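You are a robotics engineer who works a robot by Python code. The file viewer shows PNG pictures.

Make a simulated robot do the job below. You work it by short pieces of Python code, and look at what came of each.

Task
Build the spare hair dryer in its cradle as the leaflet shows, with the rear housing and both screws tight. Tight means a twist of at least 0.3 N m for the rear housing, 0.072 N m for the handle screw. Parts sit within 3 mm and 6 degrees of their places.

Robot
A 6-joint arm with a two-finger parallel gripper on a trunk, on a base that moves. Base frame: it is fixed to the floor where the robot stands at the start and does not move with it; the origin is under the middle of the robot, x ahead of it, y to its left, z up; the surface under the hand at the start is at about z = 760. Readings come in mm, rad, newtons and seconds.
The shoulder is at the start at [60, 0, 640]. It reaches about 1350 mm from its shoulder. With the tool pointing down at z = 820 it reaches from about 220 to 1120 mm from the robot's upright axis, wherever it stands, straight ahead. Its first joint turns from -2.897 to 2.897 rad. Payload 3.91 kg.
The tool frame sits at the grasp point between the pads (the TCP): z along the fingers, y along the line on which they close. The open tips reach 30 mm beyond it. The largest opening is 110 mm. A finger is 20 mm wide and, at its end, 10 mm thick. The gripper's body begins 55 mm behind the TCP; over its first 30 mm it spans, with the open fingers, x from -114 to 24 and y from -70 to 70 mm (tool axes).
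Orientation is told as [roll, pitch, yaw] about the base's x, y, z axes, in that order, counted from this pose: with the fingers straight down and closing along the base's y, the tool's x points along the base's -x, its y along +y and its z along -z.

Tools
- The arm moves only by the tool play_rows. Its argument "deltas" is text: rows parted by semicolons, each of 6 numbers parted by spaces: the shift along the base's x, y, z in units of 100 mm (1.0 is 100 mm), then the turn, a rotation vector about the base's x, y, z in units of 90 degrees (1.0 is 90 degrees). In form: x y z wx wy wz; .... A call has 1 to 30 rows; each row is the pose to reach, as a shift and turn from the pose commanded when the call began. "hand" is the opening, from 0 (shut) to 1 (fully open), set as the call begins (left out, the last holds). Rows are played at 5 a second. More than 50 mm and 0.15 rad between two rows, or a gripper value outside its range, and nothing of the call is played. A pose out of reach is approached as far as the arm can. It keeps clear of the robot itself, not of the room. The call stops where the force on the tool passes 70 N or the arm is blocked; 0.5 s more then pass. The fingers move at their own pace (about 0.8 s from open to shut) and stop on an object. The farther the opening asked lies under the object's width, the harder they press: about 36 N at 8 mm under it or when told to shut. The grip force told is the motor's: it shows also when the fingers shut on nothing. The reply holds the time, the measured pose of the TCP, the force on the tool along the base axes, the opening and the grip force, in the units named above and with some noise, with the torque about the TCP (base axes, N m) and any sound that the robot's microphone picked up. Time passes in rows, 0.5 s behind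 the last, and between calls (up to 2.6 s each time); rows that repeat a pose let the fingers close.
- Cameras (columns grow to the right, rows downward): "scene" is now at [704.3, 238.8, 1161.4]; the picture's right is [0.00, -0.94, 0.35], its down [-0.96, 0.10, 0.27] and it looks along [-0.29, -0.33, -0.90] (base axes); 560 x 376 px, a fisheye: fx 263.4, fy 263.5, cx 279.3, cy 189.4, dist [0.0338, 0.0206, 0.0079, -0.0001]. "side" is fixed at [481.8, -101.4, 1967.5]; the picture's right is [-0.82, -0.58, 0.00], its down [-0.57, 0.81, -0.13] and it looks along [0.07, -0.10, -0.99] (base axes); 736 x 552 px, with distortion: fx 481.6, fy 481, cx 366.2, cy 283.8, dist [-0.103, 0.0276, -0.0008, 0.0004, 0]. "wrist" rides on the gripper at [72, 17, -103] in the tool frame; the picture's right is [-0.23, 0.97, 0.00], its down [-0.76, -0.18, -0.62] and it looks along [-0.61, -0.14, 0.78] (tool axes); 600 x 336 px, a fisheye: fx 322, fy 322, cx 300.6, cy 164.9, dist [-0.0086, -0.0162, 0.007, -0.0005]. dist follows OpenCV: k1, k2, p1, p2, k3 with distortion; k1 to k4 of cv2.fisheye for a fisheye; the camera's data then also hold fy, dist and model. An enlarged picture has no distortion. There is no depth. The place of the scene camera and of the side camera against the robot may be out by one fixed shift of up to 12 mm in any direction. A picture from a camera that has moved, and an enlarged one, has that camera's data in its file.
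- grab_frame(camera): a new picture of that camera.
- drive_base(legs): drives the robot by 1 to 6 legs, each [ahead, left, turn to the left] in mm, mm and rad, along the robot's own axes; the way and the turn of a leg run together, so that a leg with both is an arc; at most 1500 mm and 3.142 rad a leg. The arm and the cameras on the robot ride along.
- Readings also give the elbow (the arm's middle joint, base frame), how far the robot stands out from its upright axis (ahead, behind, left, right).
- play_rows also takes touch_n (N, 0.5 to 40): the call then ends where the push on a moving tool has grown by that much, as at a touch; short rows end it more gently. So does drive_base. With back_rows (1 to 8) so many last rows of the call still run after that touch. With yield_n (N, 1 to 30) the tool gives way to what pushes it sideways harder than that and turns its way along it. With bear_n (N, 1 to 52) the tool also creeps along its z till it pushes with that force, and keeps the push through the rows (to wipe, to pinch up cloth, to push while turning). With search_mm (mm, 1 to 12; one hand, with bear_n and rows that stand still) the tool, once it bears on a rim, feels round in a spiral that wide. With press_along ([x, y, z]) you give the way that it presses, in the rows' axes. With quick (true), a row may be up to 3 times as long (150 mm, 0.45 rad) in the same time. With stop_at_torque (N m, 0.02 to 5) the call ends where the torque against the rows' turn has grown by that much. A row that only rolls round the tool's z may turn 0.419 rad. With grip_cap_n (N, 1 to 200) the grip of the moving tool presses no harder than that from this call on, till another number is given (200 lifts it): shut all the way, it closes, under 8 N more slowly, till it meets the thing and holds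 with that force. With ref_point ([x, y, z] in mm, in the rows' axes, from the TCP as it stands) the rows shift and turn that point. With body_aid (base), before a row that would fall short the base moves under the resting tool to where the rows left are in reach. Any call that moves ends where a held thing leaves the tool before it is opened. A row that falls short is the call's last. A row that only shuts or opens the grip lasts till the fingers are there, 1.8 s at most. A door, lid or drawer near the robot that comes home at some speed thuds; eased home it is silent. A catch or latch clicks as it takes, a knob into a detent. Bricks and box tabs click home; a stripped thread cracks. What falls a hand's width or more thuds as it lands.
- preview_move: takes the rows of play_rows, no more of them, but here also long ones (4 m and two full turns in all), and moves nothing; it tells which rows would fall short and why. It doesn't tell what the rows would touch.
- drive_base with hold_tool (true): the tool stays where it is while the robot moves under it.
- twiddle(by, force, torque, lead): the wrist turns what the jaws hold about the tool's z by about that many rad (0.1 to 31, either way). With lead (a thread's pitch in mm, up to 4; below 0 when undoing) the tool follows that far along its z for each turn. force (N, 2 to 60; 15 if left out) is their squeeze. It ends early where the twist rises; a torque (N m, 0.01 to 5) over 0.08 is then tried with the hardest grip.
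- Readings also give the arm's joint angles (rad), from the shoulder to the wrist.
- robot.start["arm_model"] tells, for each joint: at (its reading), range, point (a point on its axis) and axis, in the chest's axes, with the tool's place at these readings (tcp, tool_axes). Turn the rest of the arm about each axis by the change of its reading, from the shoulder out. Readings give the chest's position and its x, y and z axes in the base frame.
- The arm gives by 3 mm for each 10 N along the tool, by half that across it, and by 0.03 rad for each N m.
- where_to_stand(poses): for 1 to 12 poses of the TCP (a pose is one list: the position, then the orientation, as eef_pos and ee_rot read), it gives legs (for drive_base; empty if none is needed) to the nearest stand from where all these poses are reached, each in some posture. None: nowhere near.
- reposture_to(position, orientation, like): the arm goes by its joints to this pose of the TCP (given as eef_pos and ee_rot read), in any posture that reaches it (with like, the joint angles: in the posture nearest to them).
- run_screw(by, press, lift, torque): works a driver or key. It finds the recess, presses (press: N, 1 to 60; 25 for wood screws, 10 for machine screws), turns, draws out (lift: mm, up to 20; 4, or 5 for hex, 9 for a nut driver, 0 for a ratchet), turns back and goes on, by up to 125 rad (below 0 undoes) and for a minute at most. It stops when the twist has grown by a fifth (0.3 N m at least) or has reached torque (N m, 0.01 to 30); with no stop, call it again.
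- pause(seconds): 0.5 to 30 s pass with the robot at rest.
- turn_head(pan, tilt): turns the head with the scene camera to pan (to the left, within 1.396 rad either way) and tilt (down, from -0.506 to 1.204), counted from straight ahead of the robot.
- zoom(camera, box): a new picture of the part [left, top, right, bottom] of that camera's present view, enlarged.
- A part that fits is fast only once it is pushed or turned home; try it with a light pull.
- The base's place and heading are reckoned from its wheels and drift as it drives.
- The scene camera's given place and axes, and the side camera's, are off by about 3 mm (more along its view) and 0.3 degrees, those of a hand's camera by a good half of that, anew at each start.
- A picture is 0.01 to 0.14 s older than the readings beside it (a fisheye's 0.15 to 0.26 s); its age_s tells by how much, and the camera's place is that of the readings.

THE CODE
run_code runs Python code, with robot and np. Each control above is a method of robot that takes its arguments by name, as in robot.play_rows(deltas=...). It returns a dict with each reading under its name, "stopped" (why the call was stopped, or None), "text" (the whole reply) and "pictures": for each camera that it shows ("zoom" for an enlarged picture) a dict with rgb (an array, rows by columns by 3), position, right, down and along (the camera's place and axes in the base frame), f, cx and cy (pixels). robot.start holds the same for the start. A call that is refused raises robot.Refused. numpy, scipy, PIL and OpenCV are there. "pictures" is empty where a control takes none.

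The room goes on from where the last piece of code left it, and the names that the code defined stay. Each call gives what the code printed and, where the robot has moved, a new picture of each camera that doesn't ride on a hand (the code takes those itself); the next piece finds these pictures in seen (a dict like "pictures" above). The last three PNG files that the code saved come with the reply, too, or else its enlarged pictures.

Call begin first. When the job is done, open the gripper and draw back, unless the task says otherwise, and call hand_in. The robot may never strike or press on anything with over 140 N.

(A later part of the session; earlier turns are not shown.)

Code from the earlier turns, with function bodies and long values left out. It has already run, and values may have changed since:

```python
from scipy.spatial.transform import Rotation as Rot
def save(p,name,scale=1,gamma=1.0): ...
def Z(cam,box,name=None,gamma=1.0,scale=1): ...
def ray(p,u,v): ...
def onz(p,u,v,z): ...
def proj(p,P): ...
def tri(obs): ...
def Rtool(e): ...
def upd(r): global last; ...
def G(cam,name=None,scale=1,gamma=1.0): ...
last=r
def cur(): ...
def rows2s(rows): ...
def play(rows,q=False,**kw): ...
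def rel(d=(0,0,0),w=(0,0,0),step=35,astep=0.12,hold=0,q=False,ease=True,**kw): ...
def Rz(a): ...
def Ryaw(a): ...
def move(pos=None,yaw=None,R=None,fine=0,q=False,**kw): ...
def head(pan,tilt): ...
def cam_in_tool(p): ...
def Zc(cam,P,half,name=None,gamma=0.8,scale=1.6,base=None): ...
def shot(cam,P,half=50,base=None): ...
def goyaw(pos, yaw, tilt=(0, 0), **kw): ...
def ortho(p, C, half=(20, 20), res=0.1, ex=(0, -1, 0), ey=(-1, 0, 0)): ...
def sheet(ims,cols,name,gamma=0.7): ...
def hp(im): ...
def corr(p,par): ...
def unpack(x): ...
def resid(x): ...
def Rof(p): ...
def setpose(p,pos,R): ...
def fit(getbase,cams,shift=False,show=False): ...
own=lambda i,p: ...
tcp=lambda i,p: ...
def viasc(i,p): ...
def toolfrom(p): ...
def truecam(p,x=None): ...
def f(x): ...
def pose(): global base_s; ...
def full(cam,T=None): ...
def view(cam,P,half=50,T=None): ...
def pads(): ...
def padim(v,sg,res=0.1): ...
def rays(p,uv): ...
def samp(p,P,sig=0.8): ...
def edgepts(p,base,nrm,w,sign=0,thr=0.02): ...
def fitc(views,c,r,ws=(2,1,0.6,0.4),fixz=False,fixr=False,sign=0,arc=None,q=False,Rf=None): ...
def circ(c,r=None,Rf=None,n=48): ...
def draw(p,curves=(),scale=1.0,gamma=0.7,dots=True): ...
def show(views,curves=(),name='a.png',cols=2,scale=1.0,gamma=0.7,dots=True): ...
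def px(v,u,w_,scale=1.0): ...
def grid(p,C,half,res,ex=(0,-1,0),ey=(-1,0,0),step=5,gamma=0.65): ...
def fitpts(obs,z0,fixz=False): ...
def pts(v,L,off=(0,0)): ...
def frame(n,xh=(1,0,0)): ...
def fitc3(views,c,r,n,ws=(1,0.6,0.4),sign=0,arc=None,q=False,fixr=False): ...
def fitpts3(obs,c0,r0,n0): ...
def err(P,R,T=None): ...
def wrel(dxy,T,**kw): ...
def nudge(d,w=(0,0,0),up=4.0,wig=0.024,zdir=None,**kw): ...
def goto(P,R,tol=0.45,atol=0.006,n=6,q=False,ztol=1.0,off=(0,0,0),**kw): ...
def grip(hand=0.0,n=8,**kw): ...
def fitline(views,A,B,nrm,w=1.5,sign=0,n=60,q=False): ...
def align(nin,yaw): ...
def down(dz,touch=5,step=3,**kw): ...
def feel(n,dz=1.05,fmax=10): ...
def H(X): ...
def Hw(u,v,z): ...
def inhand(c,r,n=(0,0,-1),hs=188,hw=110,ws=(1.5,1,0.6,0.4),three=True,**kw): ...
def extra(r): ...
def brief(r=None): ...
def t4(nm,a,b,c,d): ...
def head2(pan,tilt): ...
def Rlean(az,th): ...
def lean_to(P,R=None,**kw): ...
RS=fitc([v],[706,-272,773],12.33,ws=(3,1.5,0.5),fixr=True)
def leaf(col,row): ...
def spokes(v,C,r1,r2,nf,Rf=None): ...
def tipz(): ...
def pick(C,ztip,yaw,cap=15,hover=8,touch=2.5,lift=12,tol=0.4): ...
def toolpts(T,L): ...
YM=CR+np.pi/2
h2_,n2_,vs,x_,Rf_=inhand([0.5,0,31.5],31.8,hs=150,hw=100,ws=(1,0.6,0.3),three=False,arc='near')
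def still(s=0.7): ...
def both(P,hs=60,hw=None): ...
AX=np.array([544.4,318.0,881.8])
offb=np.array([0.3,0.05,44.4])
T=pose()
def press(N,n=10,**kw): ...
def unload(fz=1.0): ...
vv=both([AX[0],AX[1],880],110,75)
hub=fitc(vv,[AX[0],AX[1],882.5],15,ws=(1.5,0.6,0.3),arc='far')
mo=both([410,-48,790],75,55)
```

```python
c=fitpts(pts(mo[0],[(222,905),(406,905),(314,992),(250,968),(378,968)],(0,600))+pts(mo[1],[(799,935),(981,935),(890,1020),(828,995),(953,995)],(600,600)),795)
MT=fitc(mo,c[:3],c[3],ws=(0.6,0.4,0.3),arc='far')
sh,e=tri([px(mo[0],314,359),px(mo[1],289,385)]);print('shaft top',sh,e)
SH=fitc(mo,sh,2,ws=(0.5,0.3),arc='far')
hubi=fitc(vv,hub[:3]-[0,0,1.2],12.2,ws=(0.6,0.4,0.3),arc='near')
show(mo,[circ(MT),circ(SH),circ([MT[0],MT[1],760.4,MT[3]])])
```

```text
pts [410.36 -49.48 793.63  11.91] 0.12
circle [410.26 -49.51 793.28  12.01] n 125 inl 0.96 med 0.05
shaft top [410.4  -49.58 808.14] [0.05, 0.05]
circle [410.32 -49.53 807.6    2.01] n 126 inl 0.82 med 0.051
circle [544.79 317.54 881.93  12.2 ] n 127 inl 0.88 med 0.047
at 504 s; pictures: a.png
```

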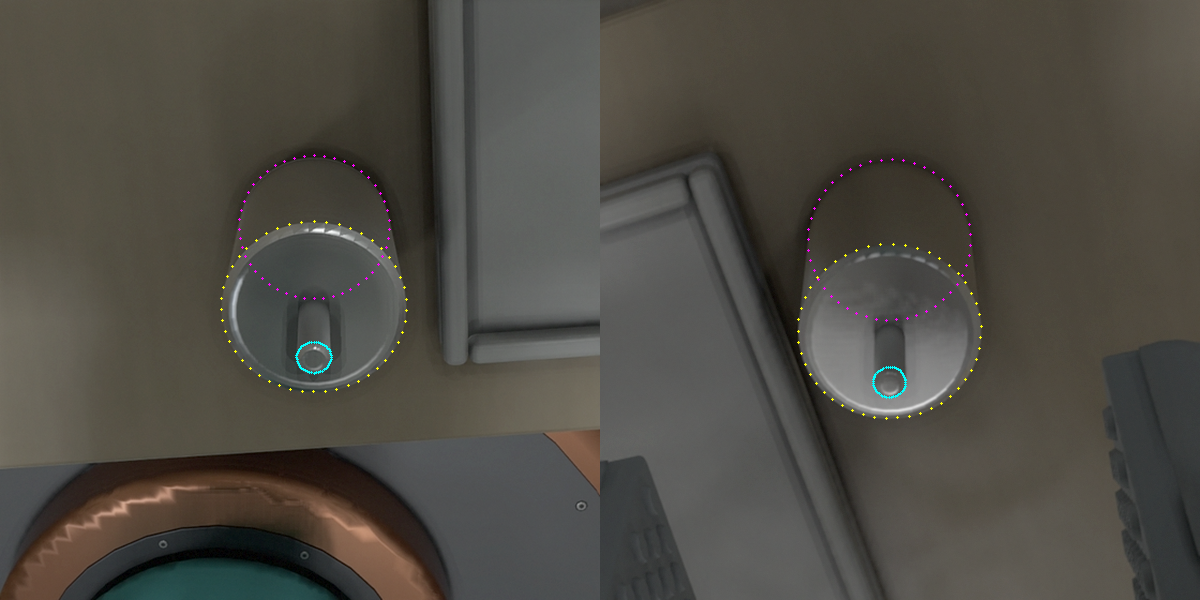

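```python
def inhand(c,r,n=(0,0,-1),hs=188,hw=110,ws=(1.5,1,0.6,0.4),three=True,**kw):
    still(); T=pose(); C=T[0]+T[1]@np.array(c,float); vs=[view('scene',C,hs,T),view('wrist',C,hw,T)]
    if three: x,Rf=fitc3(vs,C,r,T[1]@np.array(n,float),ws=ws,**kw)
    else: Rf=frame(T[1]@np.array(n,float)); x=fitc(vs,C,r,ws=ws,Rf=Rf,**kw)
    h=T[1].T@(x[:3]-T[0]); nn=T[1].T@Rf[:,2]; print('in hand',h,(nn*1000).round(1)); return h,nn,vs,x,Rf
move([MT[0],MT[1],850],yaw=0,q=True,step=15)
pick(MT,786.3,0,cap=25,hover=14)
move([None,None,985],step=20,q=True)
move([AX[0]-35,AX[1],970],yaw=0,step=25,hold=2)
vv=both(hub[:3],60,50); hubi=fitc(vv[:1],hubi[:3],12.2,ws=(1,0.6,0.3),fixr=True,fixz=True)
h_,n_,vs,x_,Rf_=inhand([0,0,7.8],2,hs=110,hw=70,ws=(1,0.6,0.3),three=False,arc='far')
T=vs[0]['T']
hb=fitc(vs,T[0]+T[1]@[h_[0],0,55],12,ws=(1.2,0.6,0.3),arc=lambda p,X,n:(n@((p['position']-X.mean(0))*[1,1,0]))/np.linalg.norm((p['position']-X.mean(0))[:2])>0.45,fixr=True); print('bottom in hand',T[1].T@(hb[:3]-T[0]))
show(vv+vs,[circ(hubi),circ(x_),circ(hb)],gamma=0.55)
```

```text
goto 3 err [ 0.03 -0.28  0.19] [-0.3  4.6 -0.9] F [-0.1, 0.8, -0.7]
tips [409.64 -49.73 786.2 ] off [-0.62 -0.22]
t 512.7 pos [409.6, -50.3, 815.9] rot [0.001, 0.0, 0.0] F [0.0, 0.0, 0.7] T [0.0, -0.04, -0.02] w 22.9 gf 21.7  ['mean force: [-0.11, -0.12, 0.03]']
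tips at grip [410.03 -49.83 786.35]
t 514.2 pos [410.0, -49.3, 827.7] rot [0.001, 0.0, 0.0] F [0.2, -0.3, -0.2] T [0.01, -0.02, 0.02] w 22.9 gf 21.8  ['mean force: [0.16, -0.64, -0.26]']
t 521.4 pos [510.7, 316.6, 971.3] rot [0.001, 0.0, 0.0] F [1.2, -0.6, -0.9] T [-0.01, -0.02, 0.0] w 22.9 gf 21.9  ['mean force: [0.02, 0.02, -0.63]']
circle [544.69 317.53 881.93  12.39] n 120 inl 0.94 med 0.021
circle [511.5  317.56 963.35   1.96] n 128 inl 0.73 med 0.082
in hand [-0.61  0.13  7.93] [   -0.     0. -1000.]
circle [511.75 317.44 916.94  12.  ] n 84 inl 1.0 med 0.034
bottom in hand [-0.82  0.05 54.34]
at 523 s; pictures: scene, side, a.png
```

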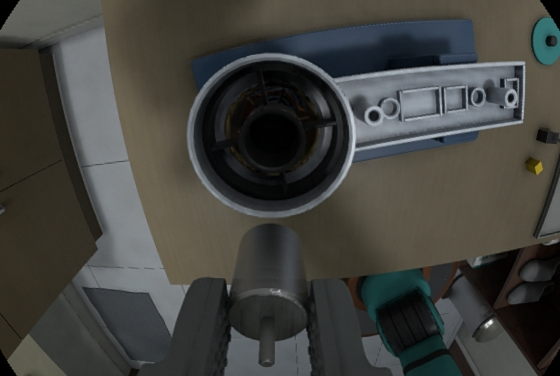

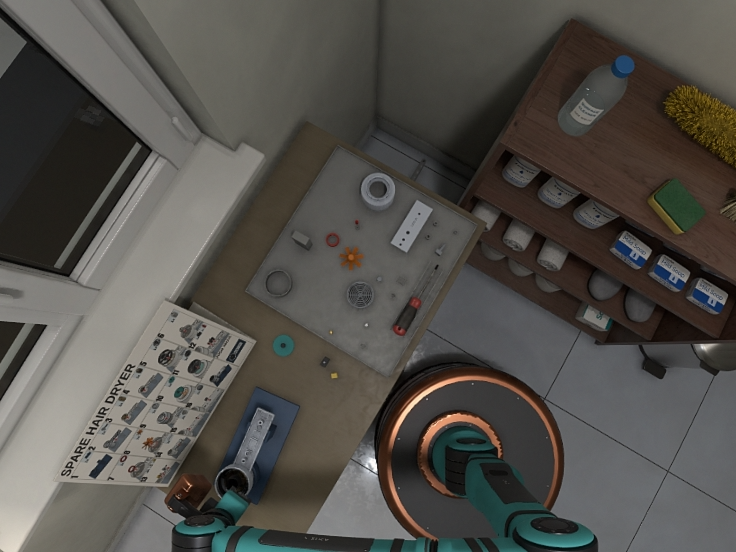

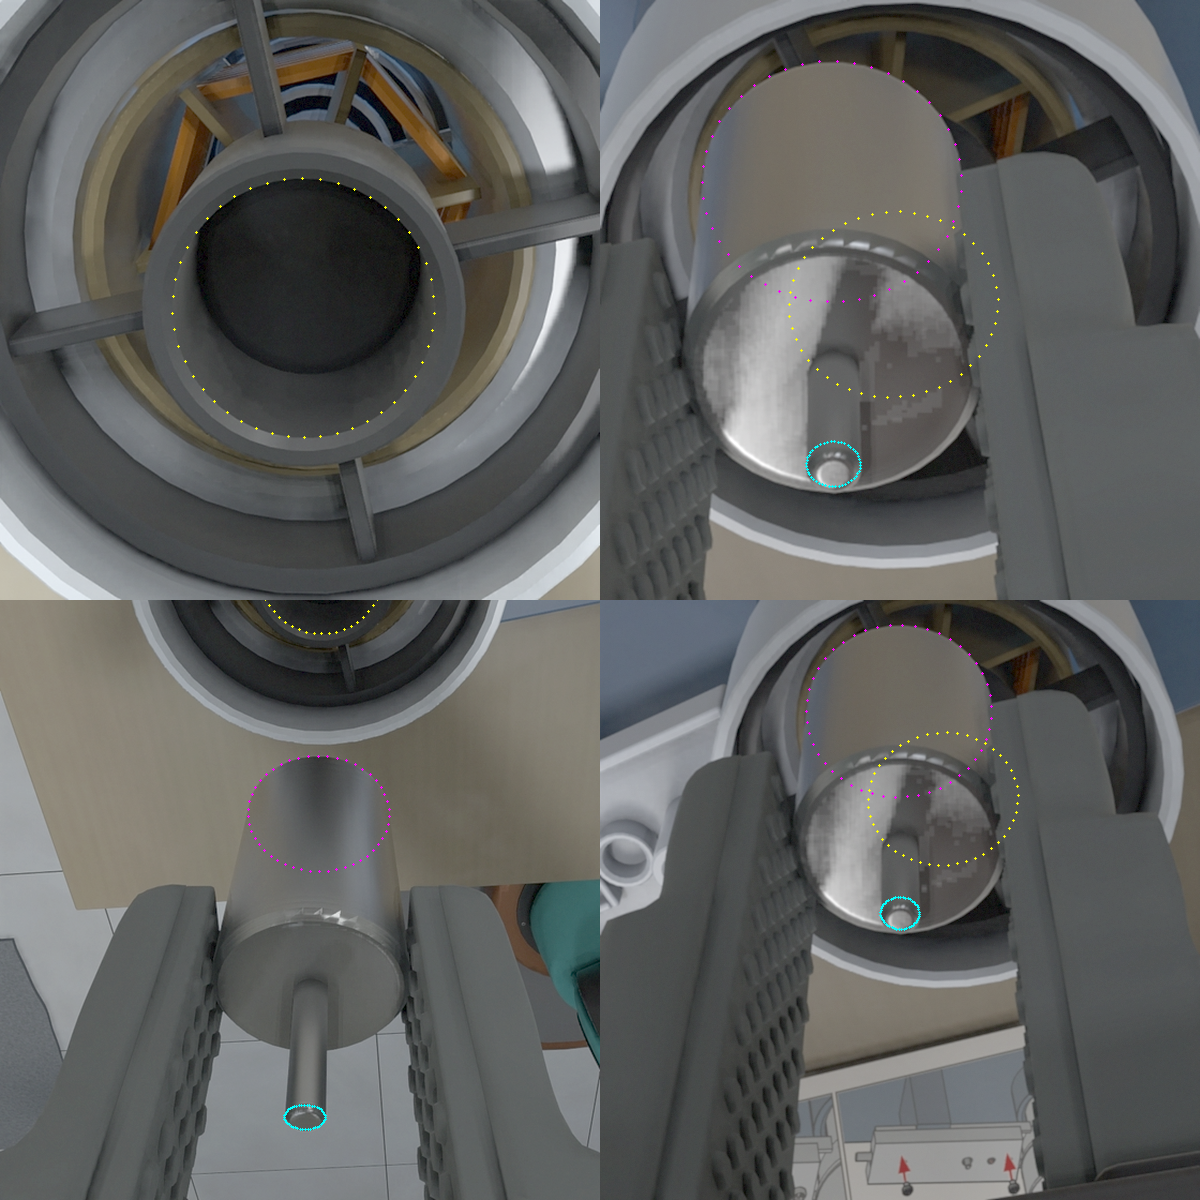

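```python
def goto(P,R,tol=0.45,atol=0.006,n=8,q=False,ztol=1.0,off=(0,0,0),up=3,**kw):
    "put the tool point off on P"
    if np.isscalar(R): R=Ryaw(R)
    P=np.array(P,float);off=np.array(off,float);k=0
    for i in range(n+1):
        p,Rc=pose(); d=P-p-Rc@off; w=Rot.from_matrix(R@Rc.T).as_rotvec(); dz=d@R[:,2]; dl=np.linalg.norm(d-dz*R[:,2])
        if (dl<tol and abs(dz)<ztol and np.linalg.norm(w)<atol) or i==n: break
        dt=P-R@off-p
        if np.linalg.norm(d)>2.5 or np.linalg.norm(w)>0.02: r=rel(dt,w,q=True,hold=2,**kw)
        else:
            k+=1; g=max(1/k,0.35) if k>1 else 0.8; r=nudge(dt*g,w*g,up=up)
        if r['stopped']: break
        still(0.5)
    if not q: print('  goto',i,'err',d.round(2),(w*1000).round(1),'F',last['wrist_force'])
    return d,w
offb=np.array([-0.8,0.05,55.3])
HB=np.array([544.74,317.53])
move([HB[0],HB[1],955],q=True,step=15)
goto([HB[0],HB[1],886],0,off=offb,tol=0.3)
r=down(32,5,step=1.2)
T=pose();print('bottom',T[0]+T[1]@offb,'tips',tipz())
```

```text
goto 5 err [-0.05 -0.07  0.3 ] [ 2.4  0.2 -1. ] F [-0.7, 0.3, -0.2]
t 537.4 pos [543.3, 316.8, 916.7] rot [-0.001, -0.001, 0.0] F [0.1, 0.0, 1.6] T [0.01, -0.04, 0.01] w 22.9 gf 21.0 STOP stopped in row 25: the force on the tool changed by as much as was ask []
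bottom [545.18 317.39 860.43] tips [544.35 317.37 886.33]
at 537 s; pictures: scene, side
```

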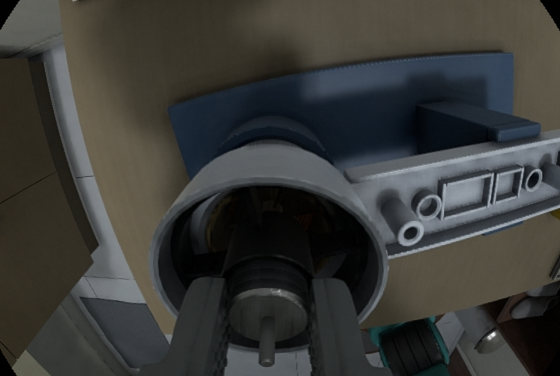

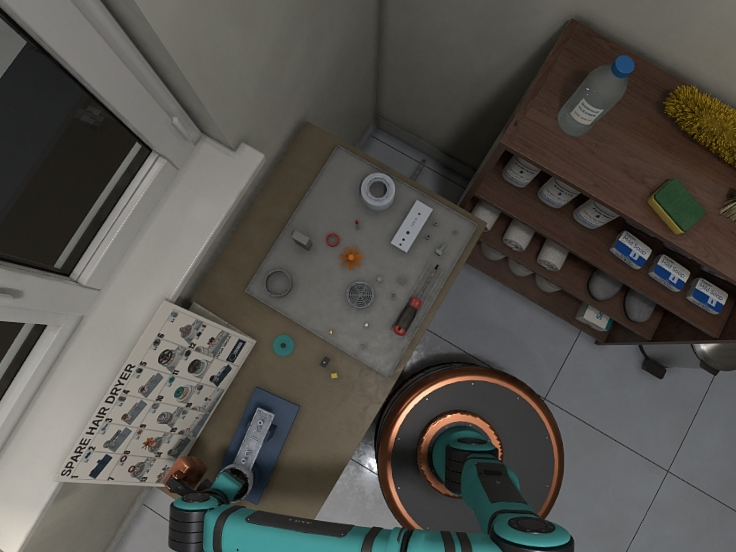

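```python
press(12); unload()
grip(0.3,5,q=True)
rel([0,0,65],step=12,hold=2,q=True)
vv=both([HB[0],HB[1],895],75,55); mt=fitc(vv,[HB[0],HB[1],893.4],12,ws=(1.5,0.6,0.3),arc='far'); shf=fitc(vv,[mt[0],mt[1],907.8],2,ws=(0.8,0.5,0.3),arc='far')
move([None,None,990],q=True)
move([640,-150,960],q=True,hand=0.43)
goyaw([700,-262,880],-1.57,q=True)
rg=both(RS[:3],60,45); RS=fitc(rg,[705.3,-271,774.1],12.33,ws=(1.5,0.6,0.3))
show(vv+rg,[circ(mt),circ(shf),circ(RS)],gamma=0.6)
```

```text
t 539.5 pos [543.2, 316.8, 916.5] rot [0.0, -0.001, 0.002] F [1.2, 1.3, 10.4] T [0.03, 0.0, -0.06] w 22.9 gf 21.5  ['mean force: [0.13, 1.08, 9.95]']
  sank [ 0.03 -0.05  0.29]
unloaded -0.46 [544.19 316.31 886.49]
circle [545.06 316.51 893.31  12.03] n 128 inl 0.98 med 0.033
circle [544.62 316.39 907.84   1.64] n 127 inl 0.76 med 0.067
circle [ 705.34 -270.9   774.46   12.34] n 240 inl 1.0 med 0.022
at 556 s; pictures: scene, side, a.png
```

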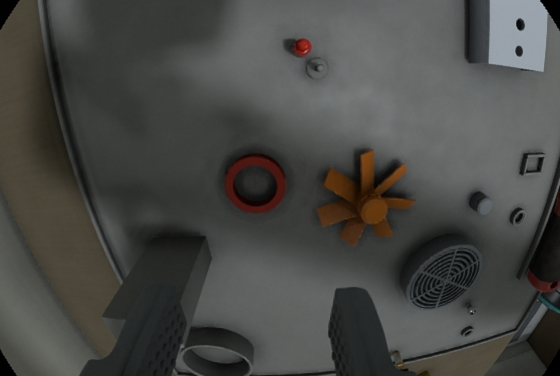

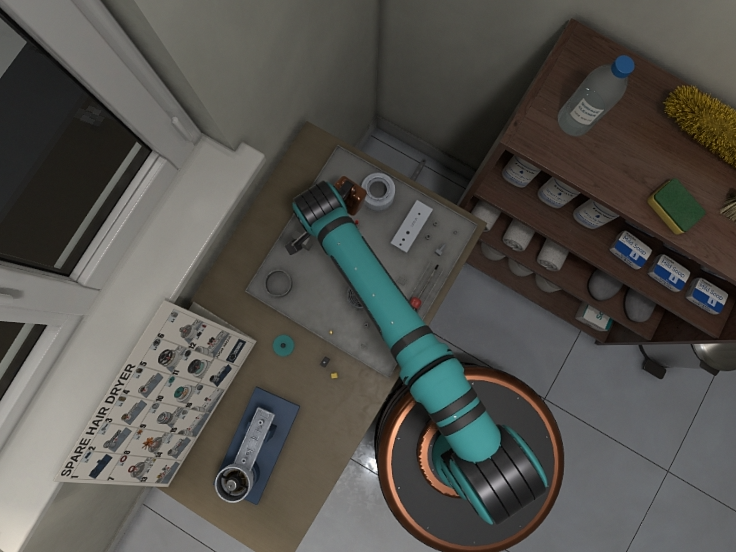

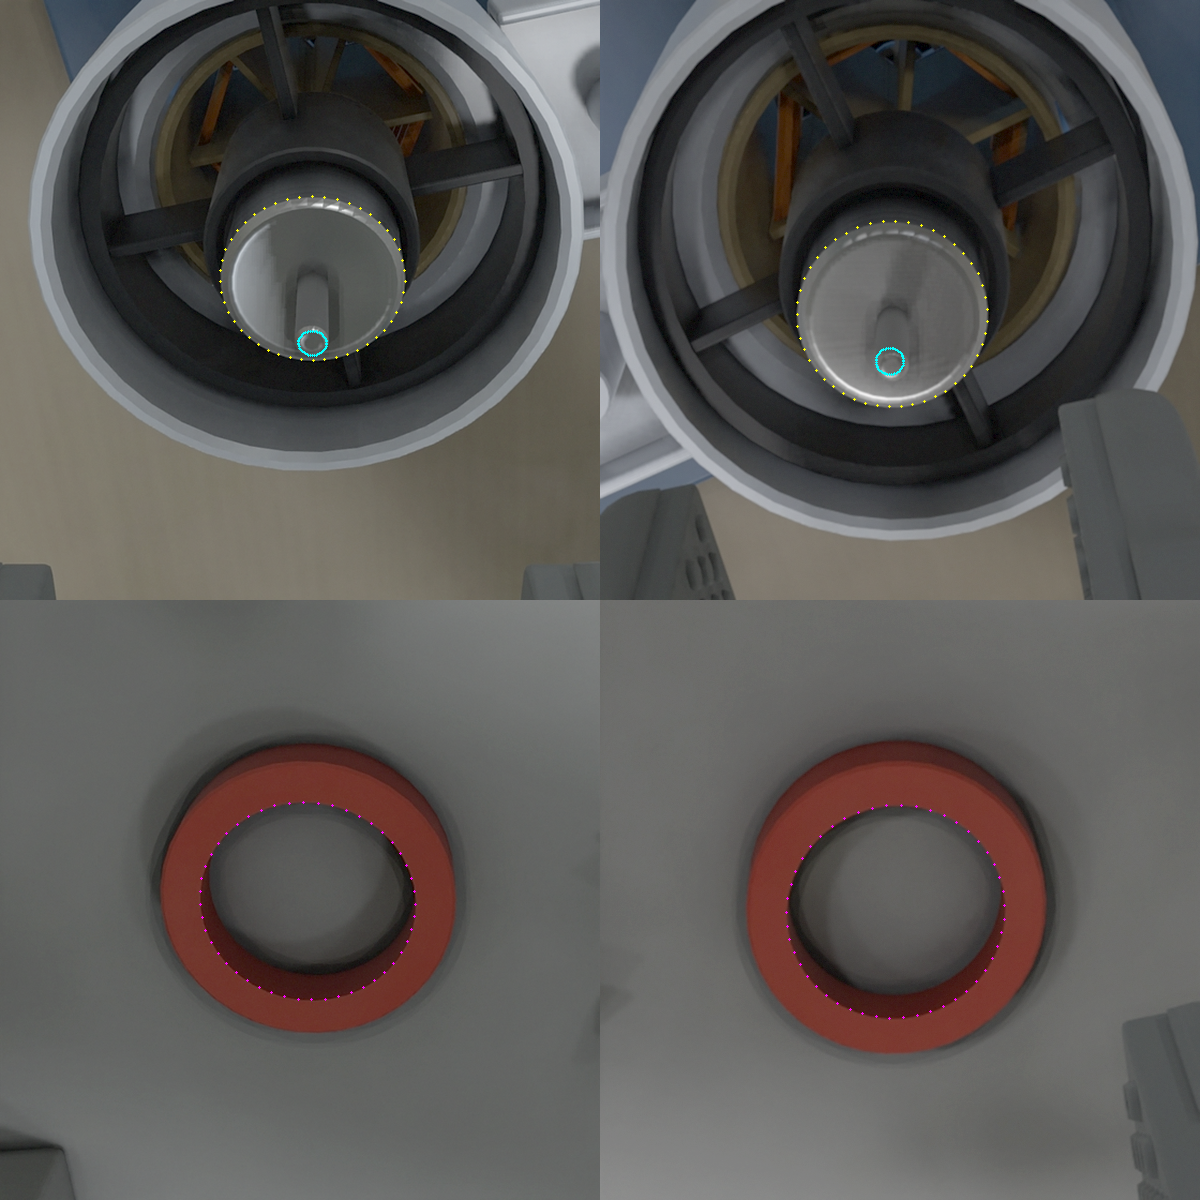

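```python
move([RS[0],RS[1],865],yaw=-0.785,q=True,step=15)
move([RS[0],RS[1],820],yaw=-0.785,q=True,step=5,touch_n=3,ease=False)
pick(RS,768.0,-0.785,cap=20,hover=12)
move([None,None,975],step=20,q=True)
move([600,0,975],yaw=0,step=25,q=True)
move([AX[0]-35,AX[1],975],yaw=0,step=25,hold=2)
vv=both(mt[:3],60,50); mt=fitc(vv[:1],mt[:3],12.03,ws=(1.2,0.6,0.3),fixr=True,fixz=True)
h_,n_,vs,x_,Rf_=inhand([0,0,23],12.33,hs=110,hw=70,ws=(1,0.6,0.3))
show(vv+vs,[circ(mt),circ(x_,None,Rf_)],gamma=0.6)
```

```text
goto 8 err [-0.47  0.04  0.17] [-0.  -4.6 -7.5] F [-0.7, -0.2, -0.4]
tips [ 705.7  -270.73  768.54] off [0.36 0.17]
t 578.0 pos [706.2, -269.7, 797.6] rot [-0.005, 0.004, -0.783] F [0.5, -0.7, -0.2] T [0.01, 0.0, 0.02] w 32.7 gf 18.0  ['mean force: [-0.03, 0.03, 0.01]']
tips at grip [ 705.53 -270.4   768.33]
t 579.5 pos [704.3, -270.6, 810.7] rot [-0.005, 0.004, -0.783] F [0.3, 0.0, -0.5] T [0.01, -0.02, -0.01] w 32.7 gf 17.5  ['mean force: [-0.02, -0.07, 0.28]']
t 589.8 pos [511.3, 317.0, 976.3] rot [-0.003, 0.005, -0.004] F [0.3, -0.5, -0.5] T [-0.06, -0.03, 0.02] w 32.7 gf 18.0  ['mean force: [0.12, -0.09, -0.09]']
circle [545.02 316.59 893.31  11.99] n 120 inl 1.0 med 0.022
circle3 [511.03 317.65 952.45] 12.37 n [0.0084, 0.0161, 0.9998] tilt deg 1.04 240 inl 0.96
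in hand [ 0.07  0.14 22.3 ] [  -4.8   12.8 -999.9]
at 591 s; pictures: scene, side, a.png
```

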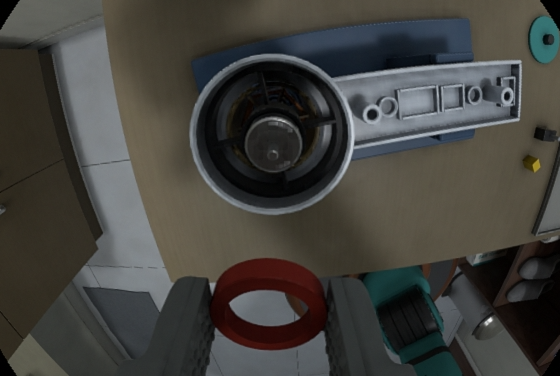

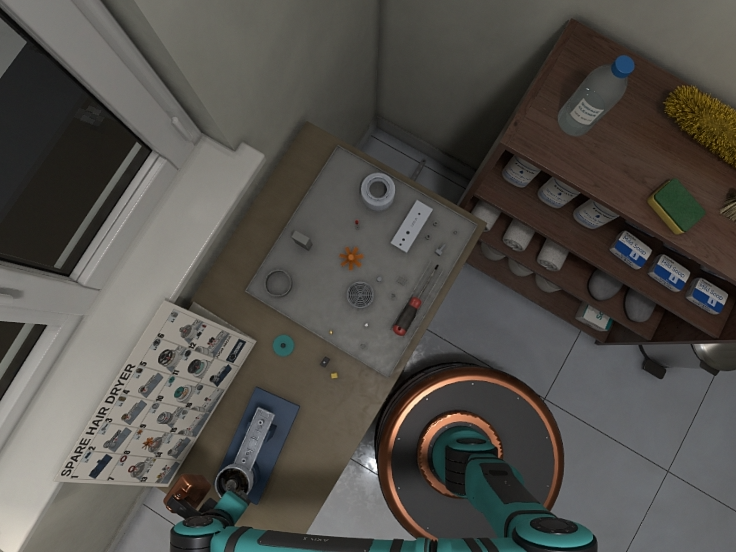

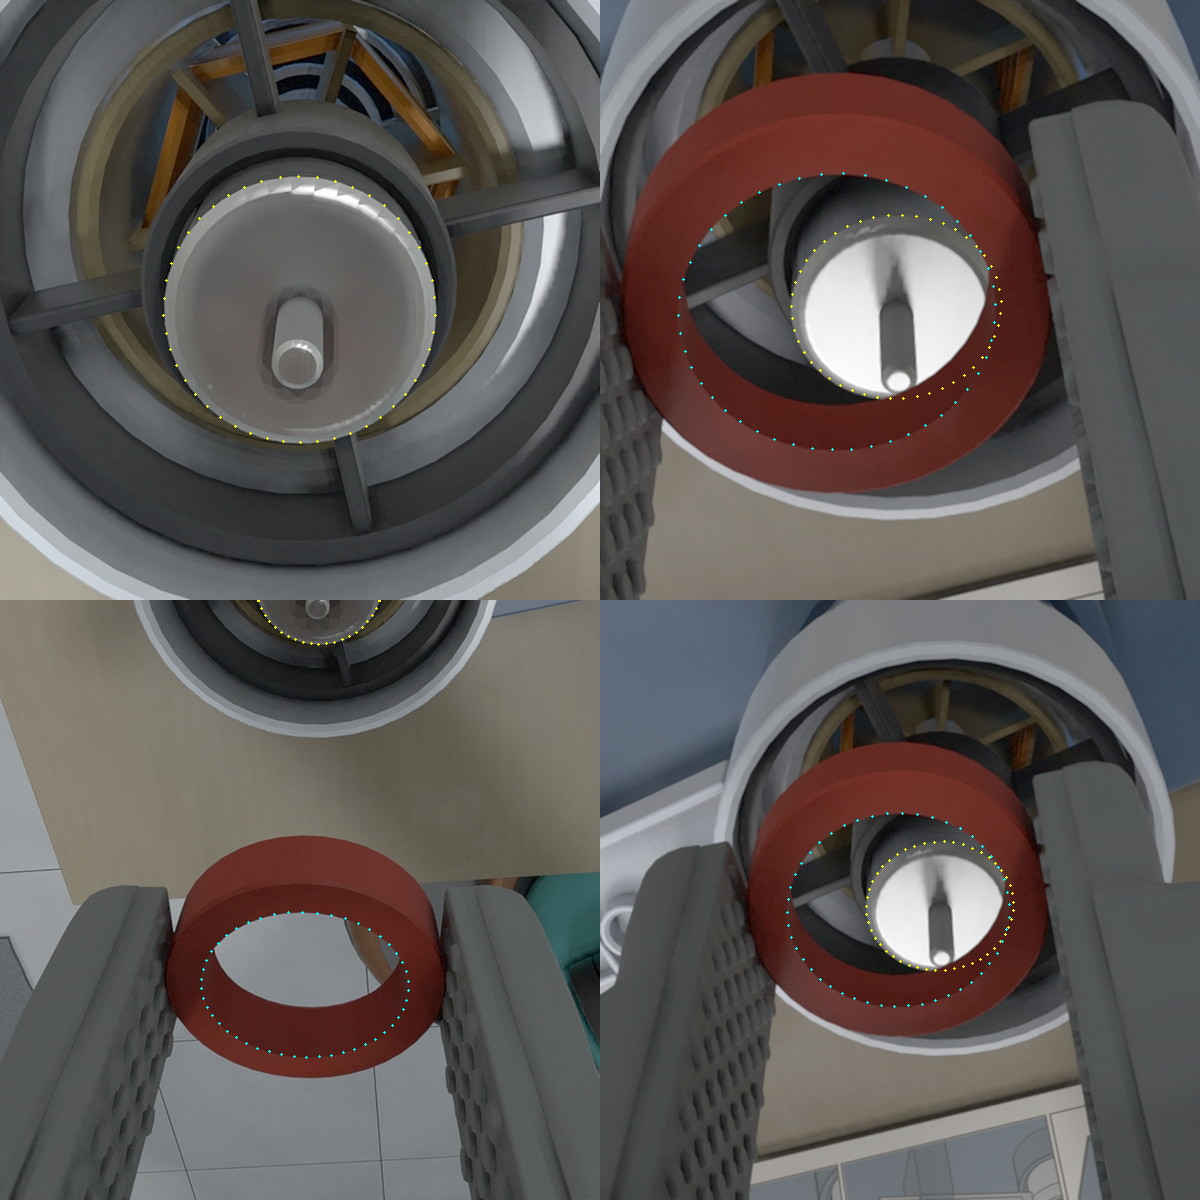

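```python
offb=h_-n_*8.1
Rr=align(n_*0.7+np.array([0,0,-0.3]),0)
move([mt[0],mt[1],950],R=Rr,q=True,step=15)
goto([mt[0],mt[1],897.5],Rr,off=offb,tol=0.3,step=10)
r=down(22,5,step=1.2)
T=pose();print('bottom',T[0]+T[1]@offb,'tips',tipz())
```

```text
goto 3 err [-0.1   0.11 -0.33] [ 2.6  1.  -0.5] F [0.3, 0.3, 0.4]
t 601.8 pos [544.3, 317.5, 913.1] rot [0.007, -0.005, 0.0] F [0.9, 1.2, 1.0] T [0.02, 0.01, -0.02] w 32.7 gf 17.3 STOP stopped in row 16: the force on the tool changed by as much as was ask []
bottom [545.13 317.34 883.22] tips [545.23 317.3  884.21]
at 602 s; pictures: scene, side
```

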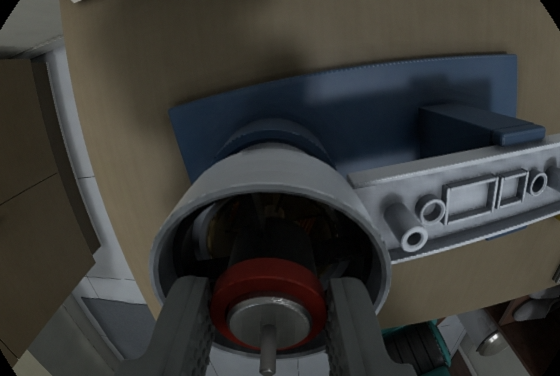

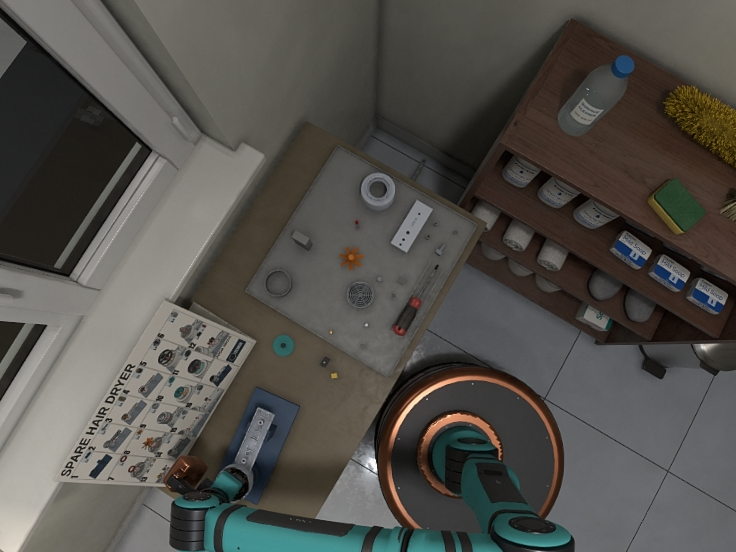

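```python
press(12); unload()
grip(0.37,5,q=True)
rel([0,0,60],step=12,hold=2,q=True)
vv=both([HB[0],HB[1],895],75,55); mt=fitc(vv,[545.1,317.2,893.4],12,ws=(1.0,0.6,0.3),arc='far'); rgo=fitc(vv,[mt[0],mt[1],890.8],17,ws=(0.8,0.5,0.3),arc='far')
move([None,None,990],q=True)
move([620,-150,960],q=True,hand=0.26)
goyaw([625,-260,870],0,q=True)
fn=both([640,-260,780],85,60); FS=fitc(fn,[640.4,-260.3,784.3],7.9,ws=(1.5,0.6,0.3),arc='far')
show(vv+fn,[circ(mt),circ(rgo),circ(FS)],gamma=0.6)
save(np.hstack([grid(v,[FS[0],FS[1],771.3],(35,35),0.125) for v in fn]),'b.png')
```

```text
t 604.1 pos [544.2, 317.4, 913.0] rot [0.01, -0.005, 0.0] F [1.0, 0.7, 14.0] T [0.05, 0.04, 0.01] w 32.7 gf 17.8  ['mean force: [0.71, 0.77, 10.66]']
  sank [0.01 0.03 0.1 ]
unloaded -0.38 [546.01 317.14 884.74]
circle [545.4  317.08 893.34  12.  ] n 128 inl 1.0 med 0.029
circle [545.69 317.03 891.    16.97] n 128 inl 0.98 med 0.029
circle [ 639.42 -260.    784.45    7.94] n 127 inl 0.99 med 0.034
at 619 s; pictures: scene, side, a.png, b.png
```

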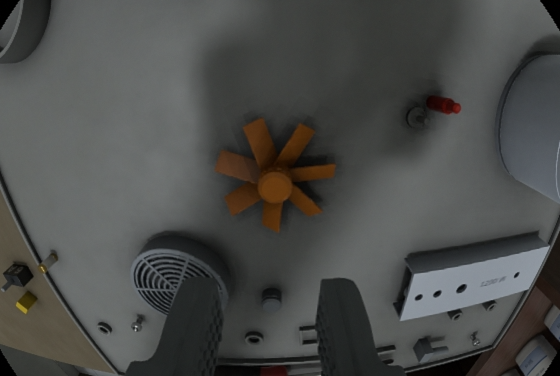

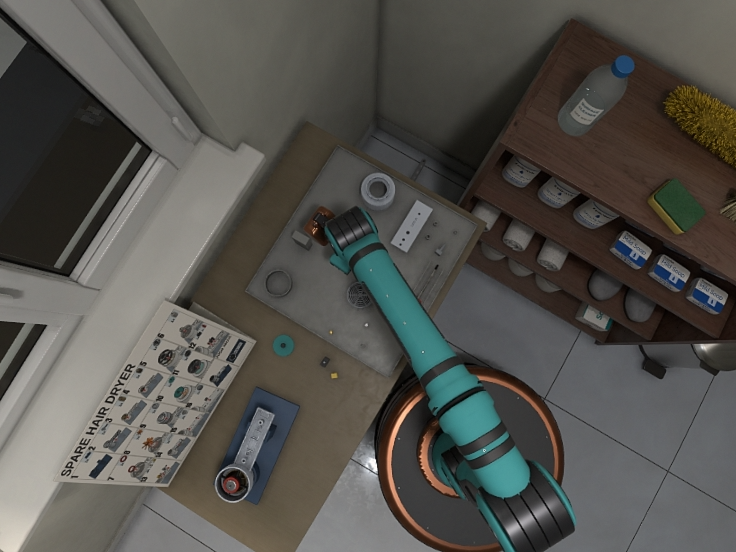

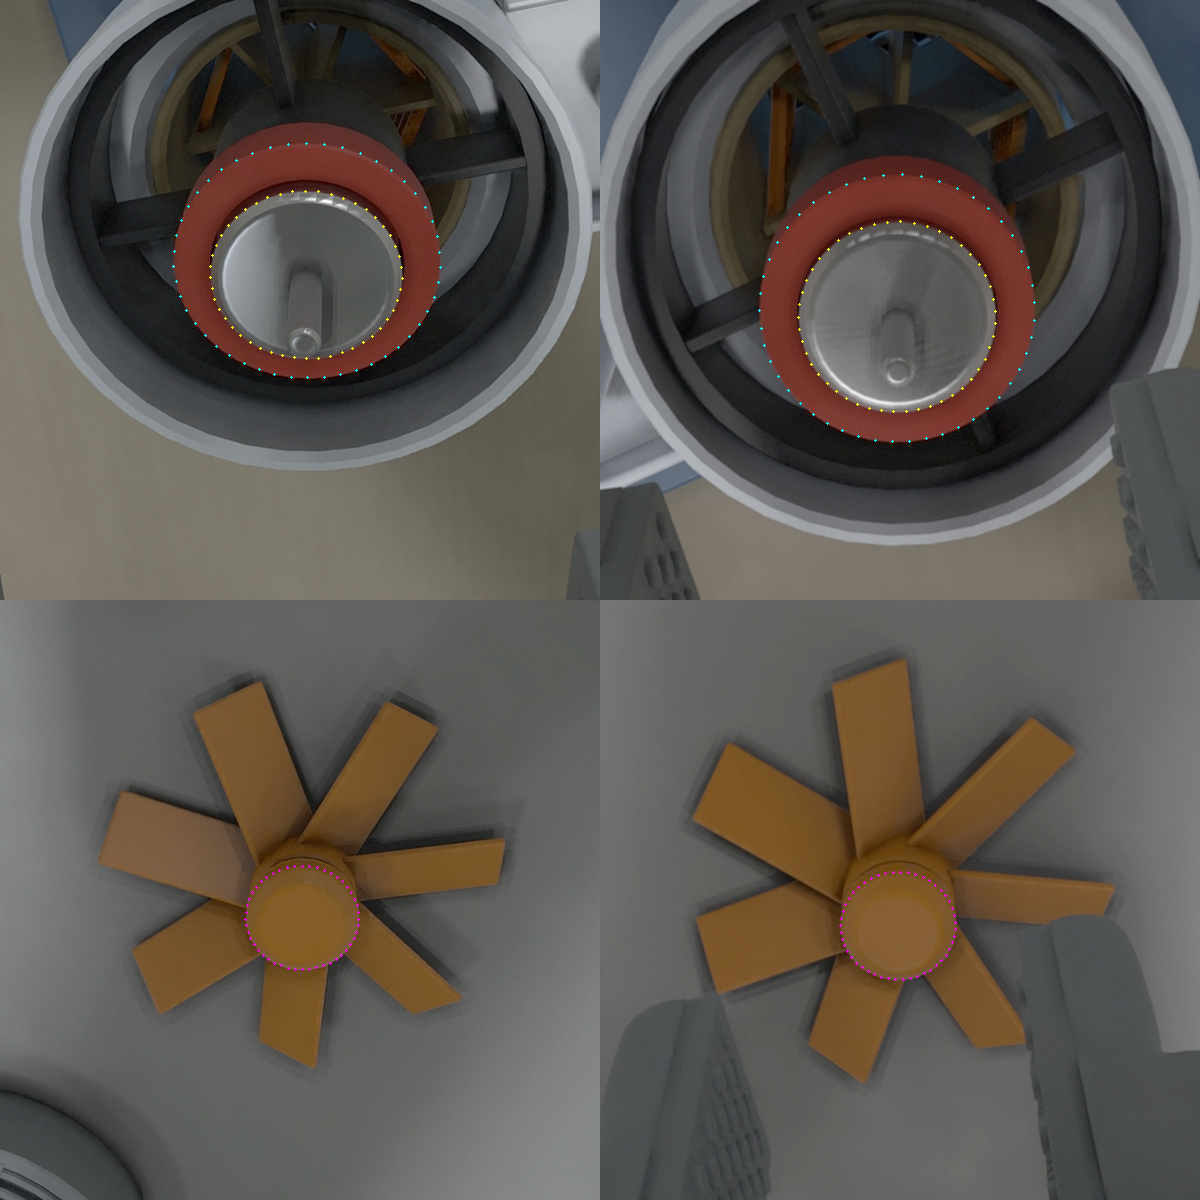

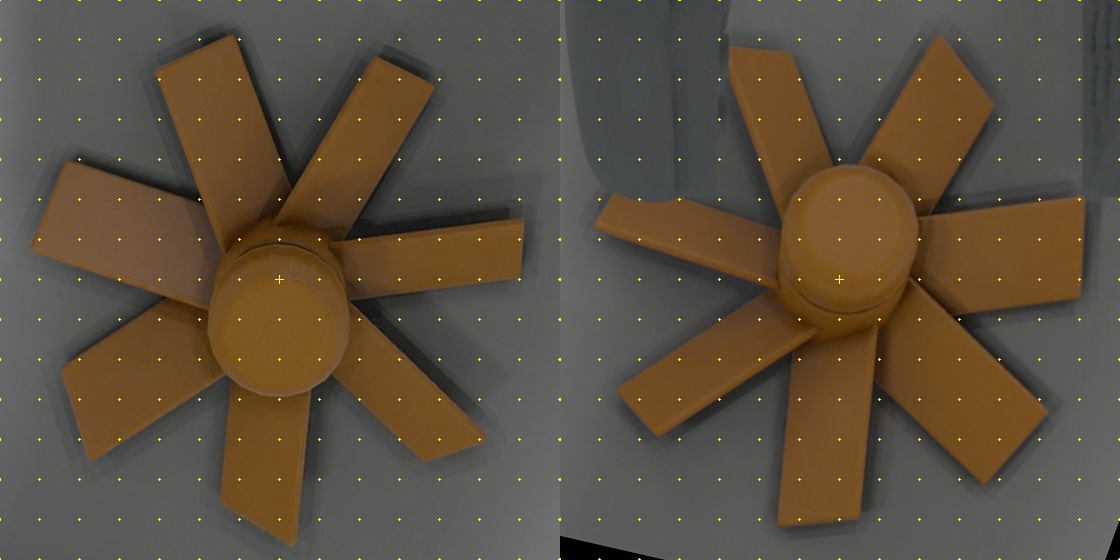

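```python
move([FS[0],FS[1],835],yaw=0,q=True,step=15)
pick(FS,777.2,0,cap=25,hover=14)
move([None,None,985],step=20,q=True)
move([600,0,985],yaw=0.094,step=25,q=True)
move([AX[0]-45,AX[1]-4,985],yaw=0.094,step=25,hold=2)
vv=both(mt[:3],50,50); mt=fitc(vv[:1],mt[:3],12.0,ws=(1.2,0.6,0.3),fixr=True,fixz=True)
shf=fitc(vv[:1],[mt[0],mt[1],907.7],2,ws=(0.6,0.4,0.3),fixz=True,arc='far')
h_,n_,vs,x_,Rf_=inhand([0,0,22],7.94,hs=110,hw=70,ws=(1,0.6,0.3),three=False,arc='far')
T=vs[0]['T']
show(vv+vs,[circ(mt),circ(shf),circ(x_,None,Rf_),circ(T[0]+T[1]@(h_+[0,0,9.5]),30.8),circ(T[0]+T[1]@(h_+[0,0,18.3]),8)],gamma=0.6)
```

```text
goto 7 err [ 0.09 -0.27  0.21] [-0.6 -4.2  1.8] F [0.5, -0.1, -0.1]
tips [ 639.54 -260.93  777.69] off [ 0.12 -0.93]
t 636.5 pos [639.6, -259.9, 807.5] rot [0.004, 0.0, -0.002] F [-0.3, 0.4, 0.0] T [0.0, 0.02, 0.03] w 14.8 gf 20.9  ['mean force: [0.06, 0.11, 0.15]']
tips at grip [ 639.89 -260.25  777.49]
t 638.0 pos [640.2, -259.7, 817.4] rot [0.004, 0.0, -0.002] F [0.4, 0.4, 0.1] T [0.01, 0.03, 0.01] w 14.8 gf 21.2  ['mean force: [0.46, -0.36, 0.27]']
t 648.4 pos [498.3, 312.8, 984.3] rot [-0.002, 0.003, 0.099] F [-0.1, 0.3, -0.7] T [0.01, -0.03, 0.01] w 14.8 gf 21.0  ['mean force: [-0.08, -0.05, 0.11]']
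circle [545.37 317.1  893.34  12.  ] n 120 inl 1.0 med 0.024
circle [545.35 317.11 907.7    2.  ] n 64 inl 1.0 med 0.014
circle [497.99 313.47 963.68   7.64] n 121 inl 0.69 med 0.084
in hand [ 0.03 -0.17 21.75] [    0.     0. -1000.]
at 650 s; pictures: scene, side, a.png
```

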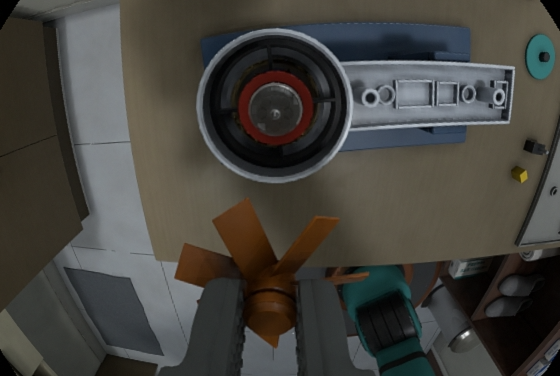

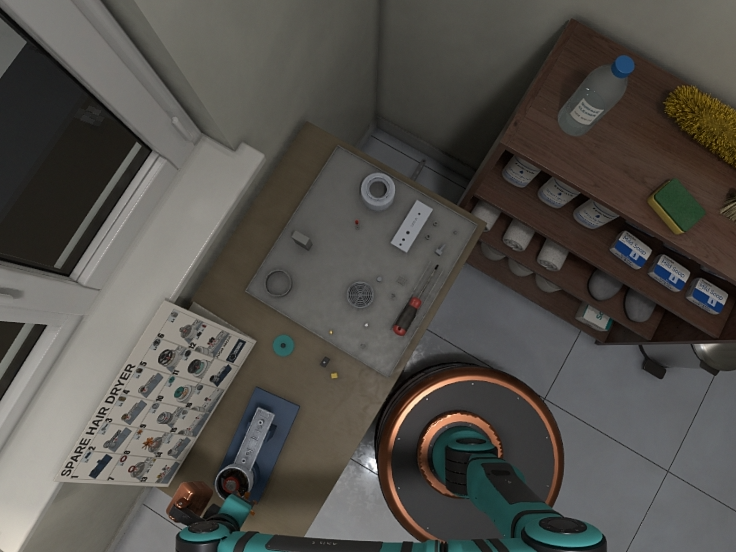

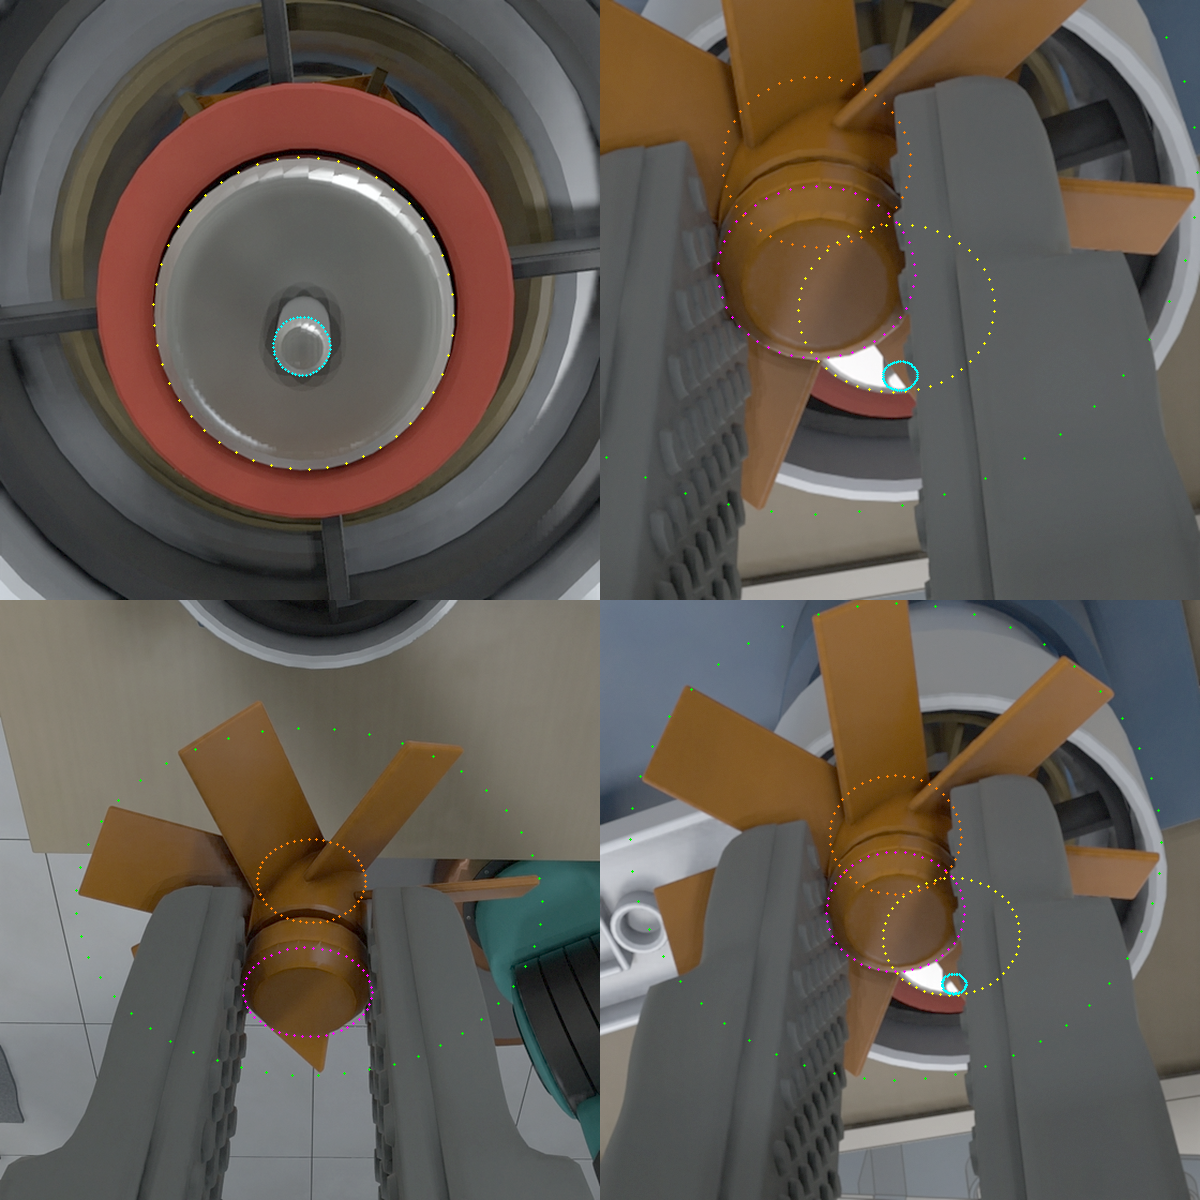

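```python
def near(th): return lambda p,X,n:(n@((p['position']-X.mean(0))*[1,1,0]))/np.linalg.norm((p['position']-X.mean(0))[:2])>th
def far(th): return lambda p,X,n:(n@((p['position']-X.mean(0))*[1,1,0]))/np.linalg.norm((p['position']-X.mean(0))[:2])<-th
def inT(T,x): return np.r_[T[1].T@(np.array(x[:3])-T[0]),x[3:]]
T=pose(); C=T[0]+T[1]@[0,0,24]; vs=[view('scene',C,55,T),view('wrist',C,35,T)]
a1=fitc(vs,T[0]+T[1]@[0.4,0,22.4],7.94,ws=(0.6,0.4,0.25),arc=far(0.6),fixr=True); print(inT(T,a1))
a2=fitc(vs,T[0]+T[1]@[0.4,0,22.4],7.94,ws=(0.6,0.4,0.25),arc=near(0.6),fixr=True); print(inT(T,a2))
a3=fitc(vs,T[0]+T[1]@[0.4,0,20.8],6.2,ws=(0.6,0.4,0.25)); print(inT(T,a3))
show(vs,[circ(a1),circ(a2),circ(a3)],gamma=0.6,scale=1.2)
```

```text
circle [497.91 313.66 963.42   7.94] n 67 inl 0.85 med 0.053
[ 0.08  0.03 22.01  7.94]
circle [498.22 313.82 963.01   7.94] n 71 inl 0.97 med 0.037
[-0.23  0.16 22.43  7.94]
circle [498.16 313.84 964.99   6.  ] n 228 inl 0.83 med 0.057
[-0.18  0.18 20.45  6.  ]
at 650 s; pictures: a.png
```

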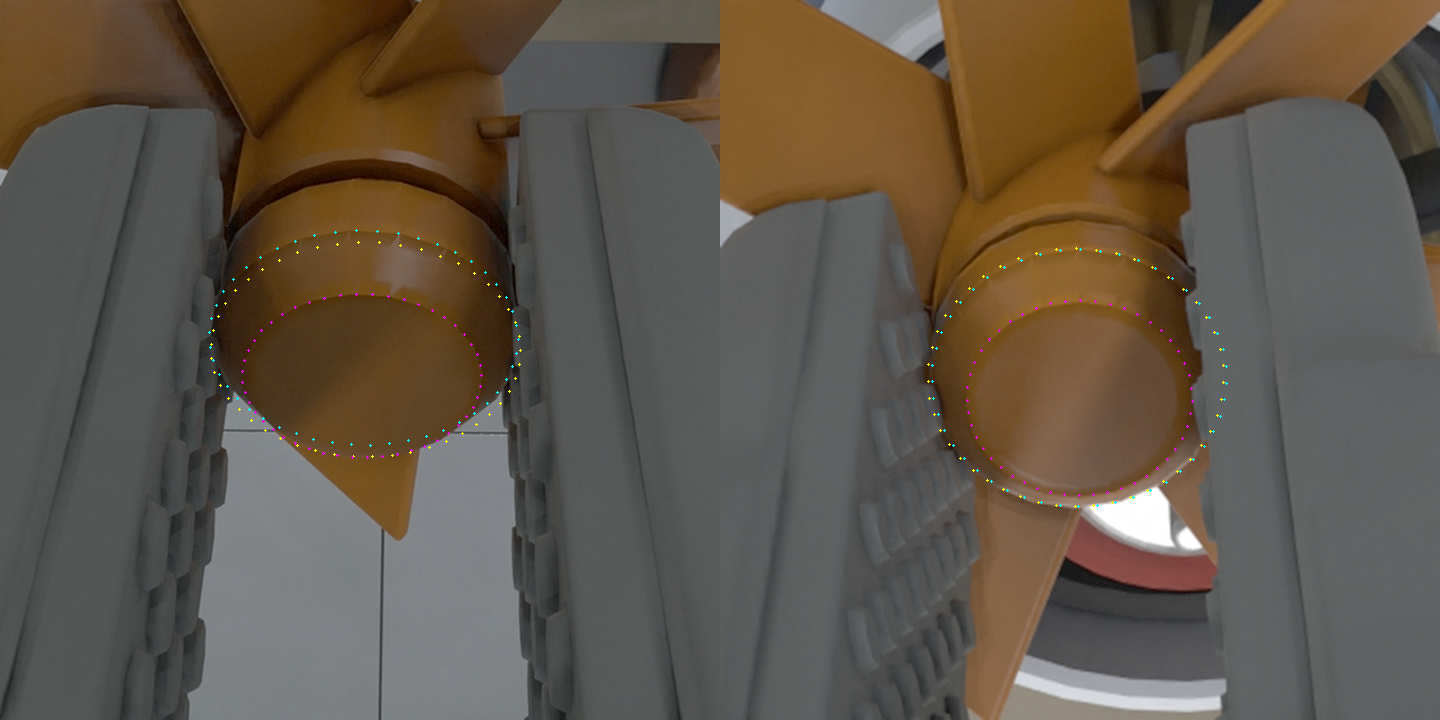

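```python
offb=np.array([-0.2,0.15,40.5]); SF=np.array([545.36,317.1])
move([SF[0],SF[1],965],q=True,step=15)
goto([SF[0],SF[1],910.5],0.094,off=offb,tol=0.25,step=10,n=10)
r=down(20,4,step=1.1)
T=pose();print('bottom',T[0]+T[1]@offb,'tips',tipz())
```

```text
goto 10 err [-0.8   0.32 -0.47] [-2.6 -2.6 -0.1] F [-0.8, -0.2, 0.4]
t 671.5 pos [544.1, 317.4, 936.5] rot [0.006, 0.003, 0.094] F [-0.2, 0.7, 2.0] T [0.11, 0.02, 0.01] w 14.8 gf 21.0 STOP stopped in row 18: the force on the tool changed by as much as was ask ['heard: snap']
bottom [545.3  317.25 896.22] tips [545.14 317.02 907.32]
at 672 s; pictures: scene, side
```

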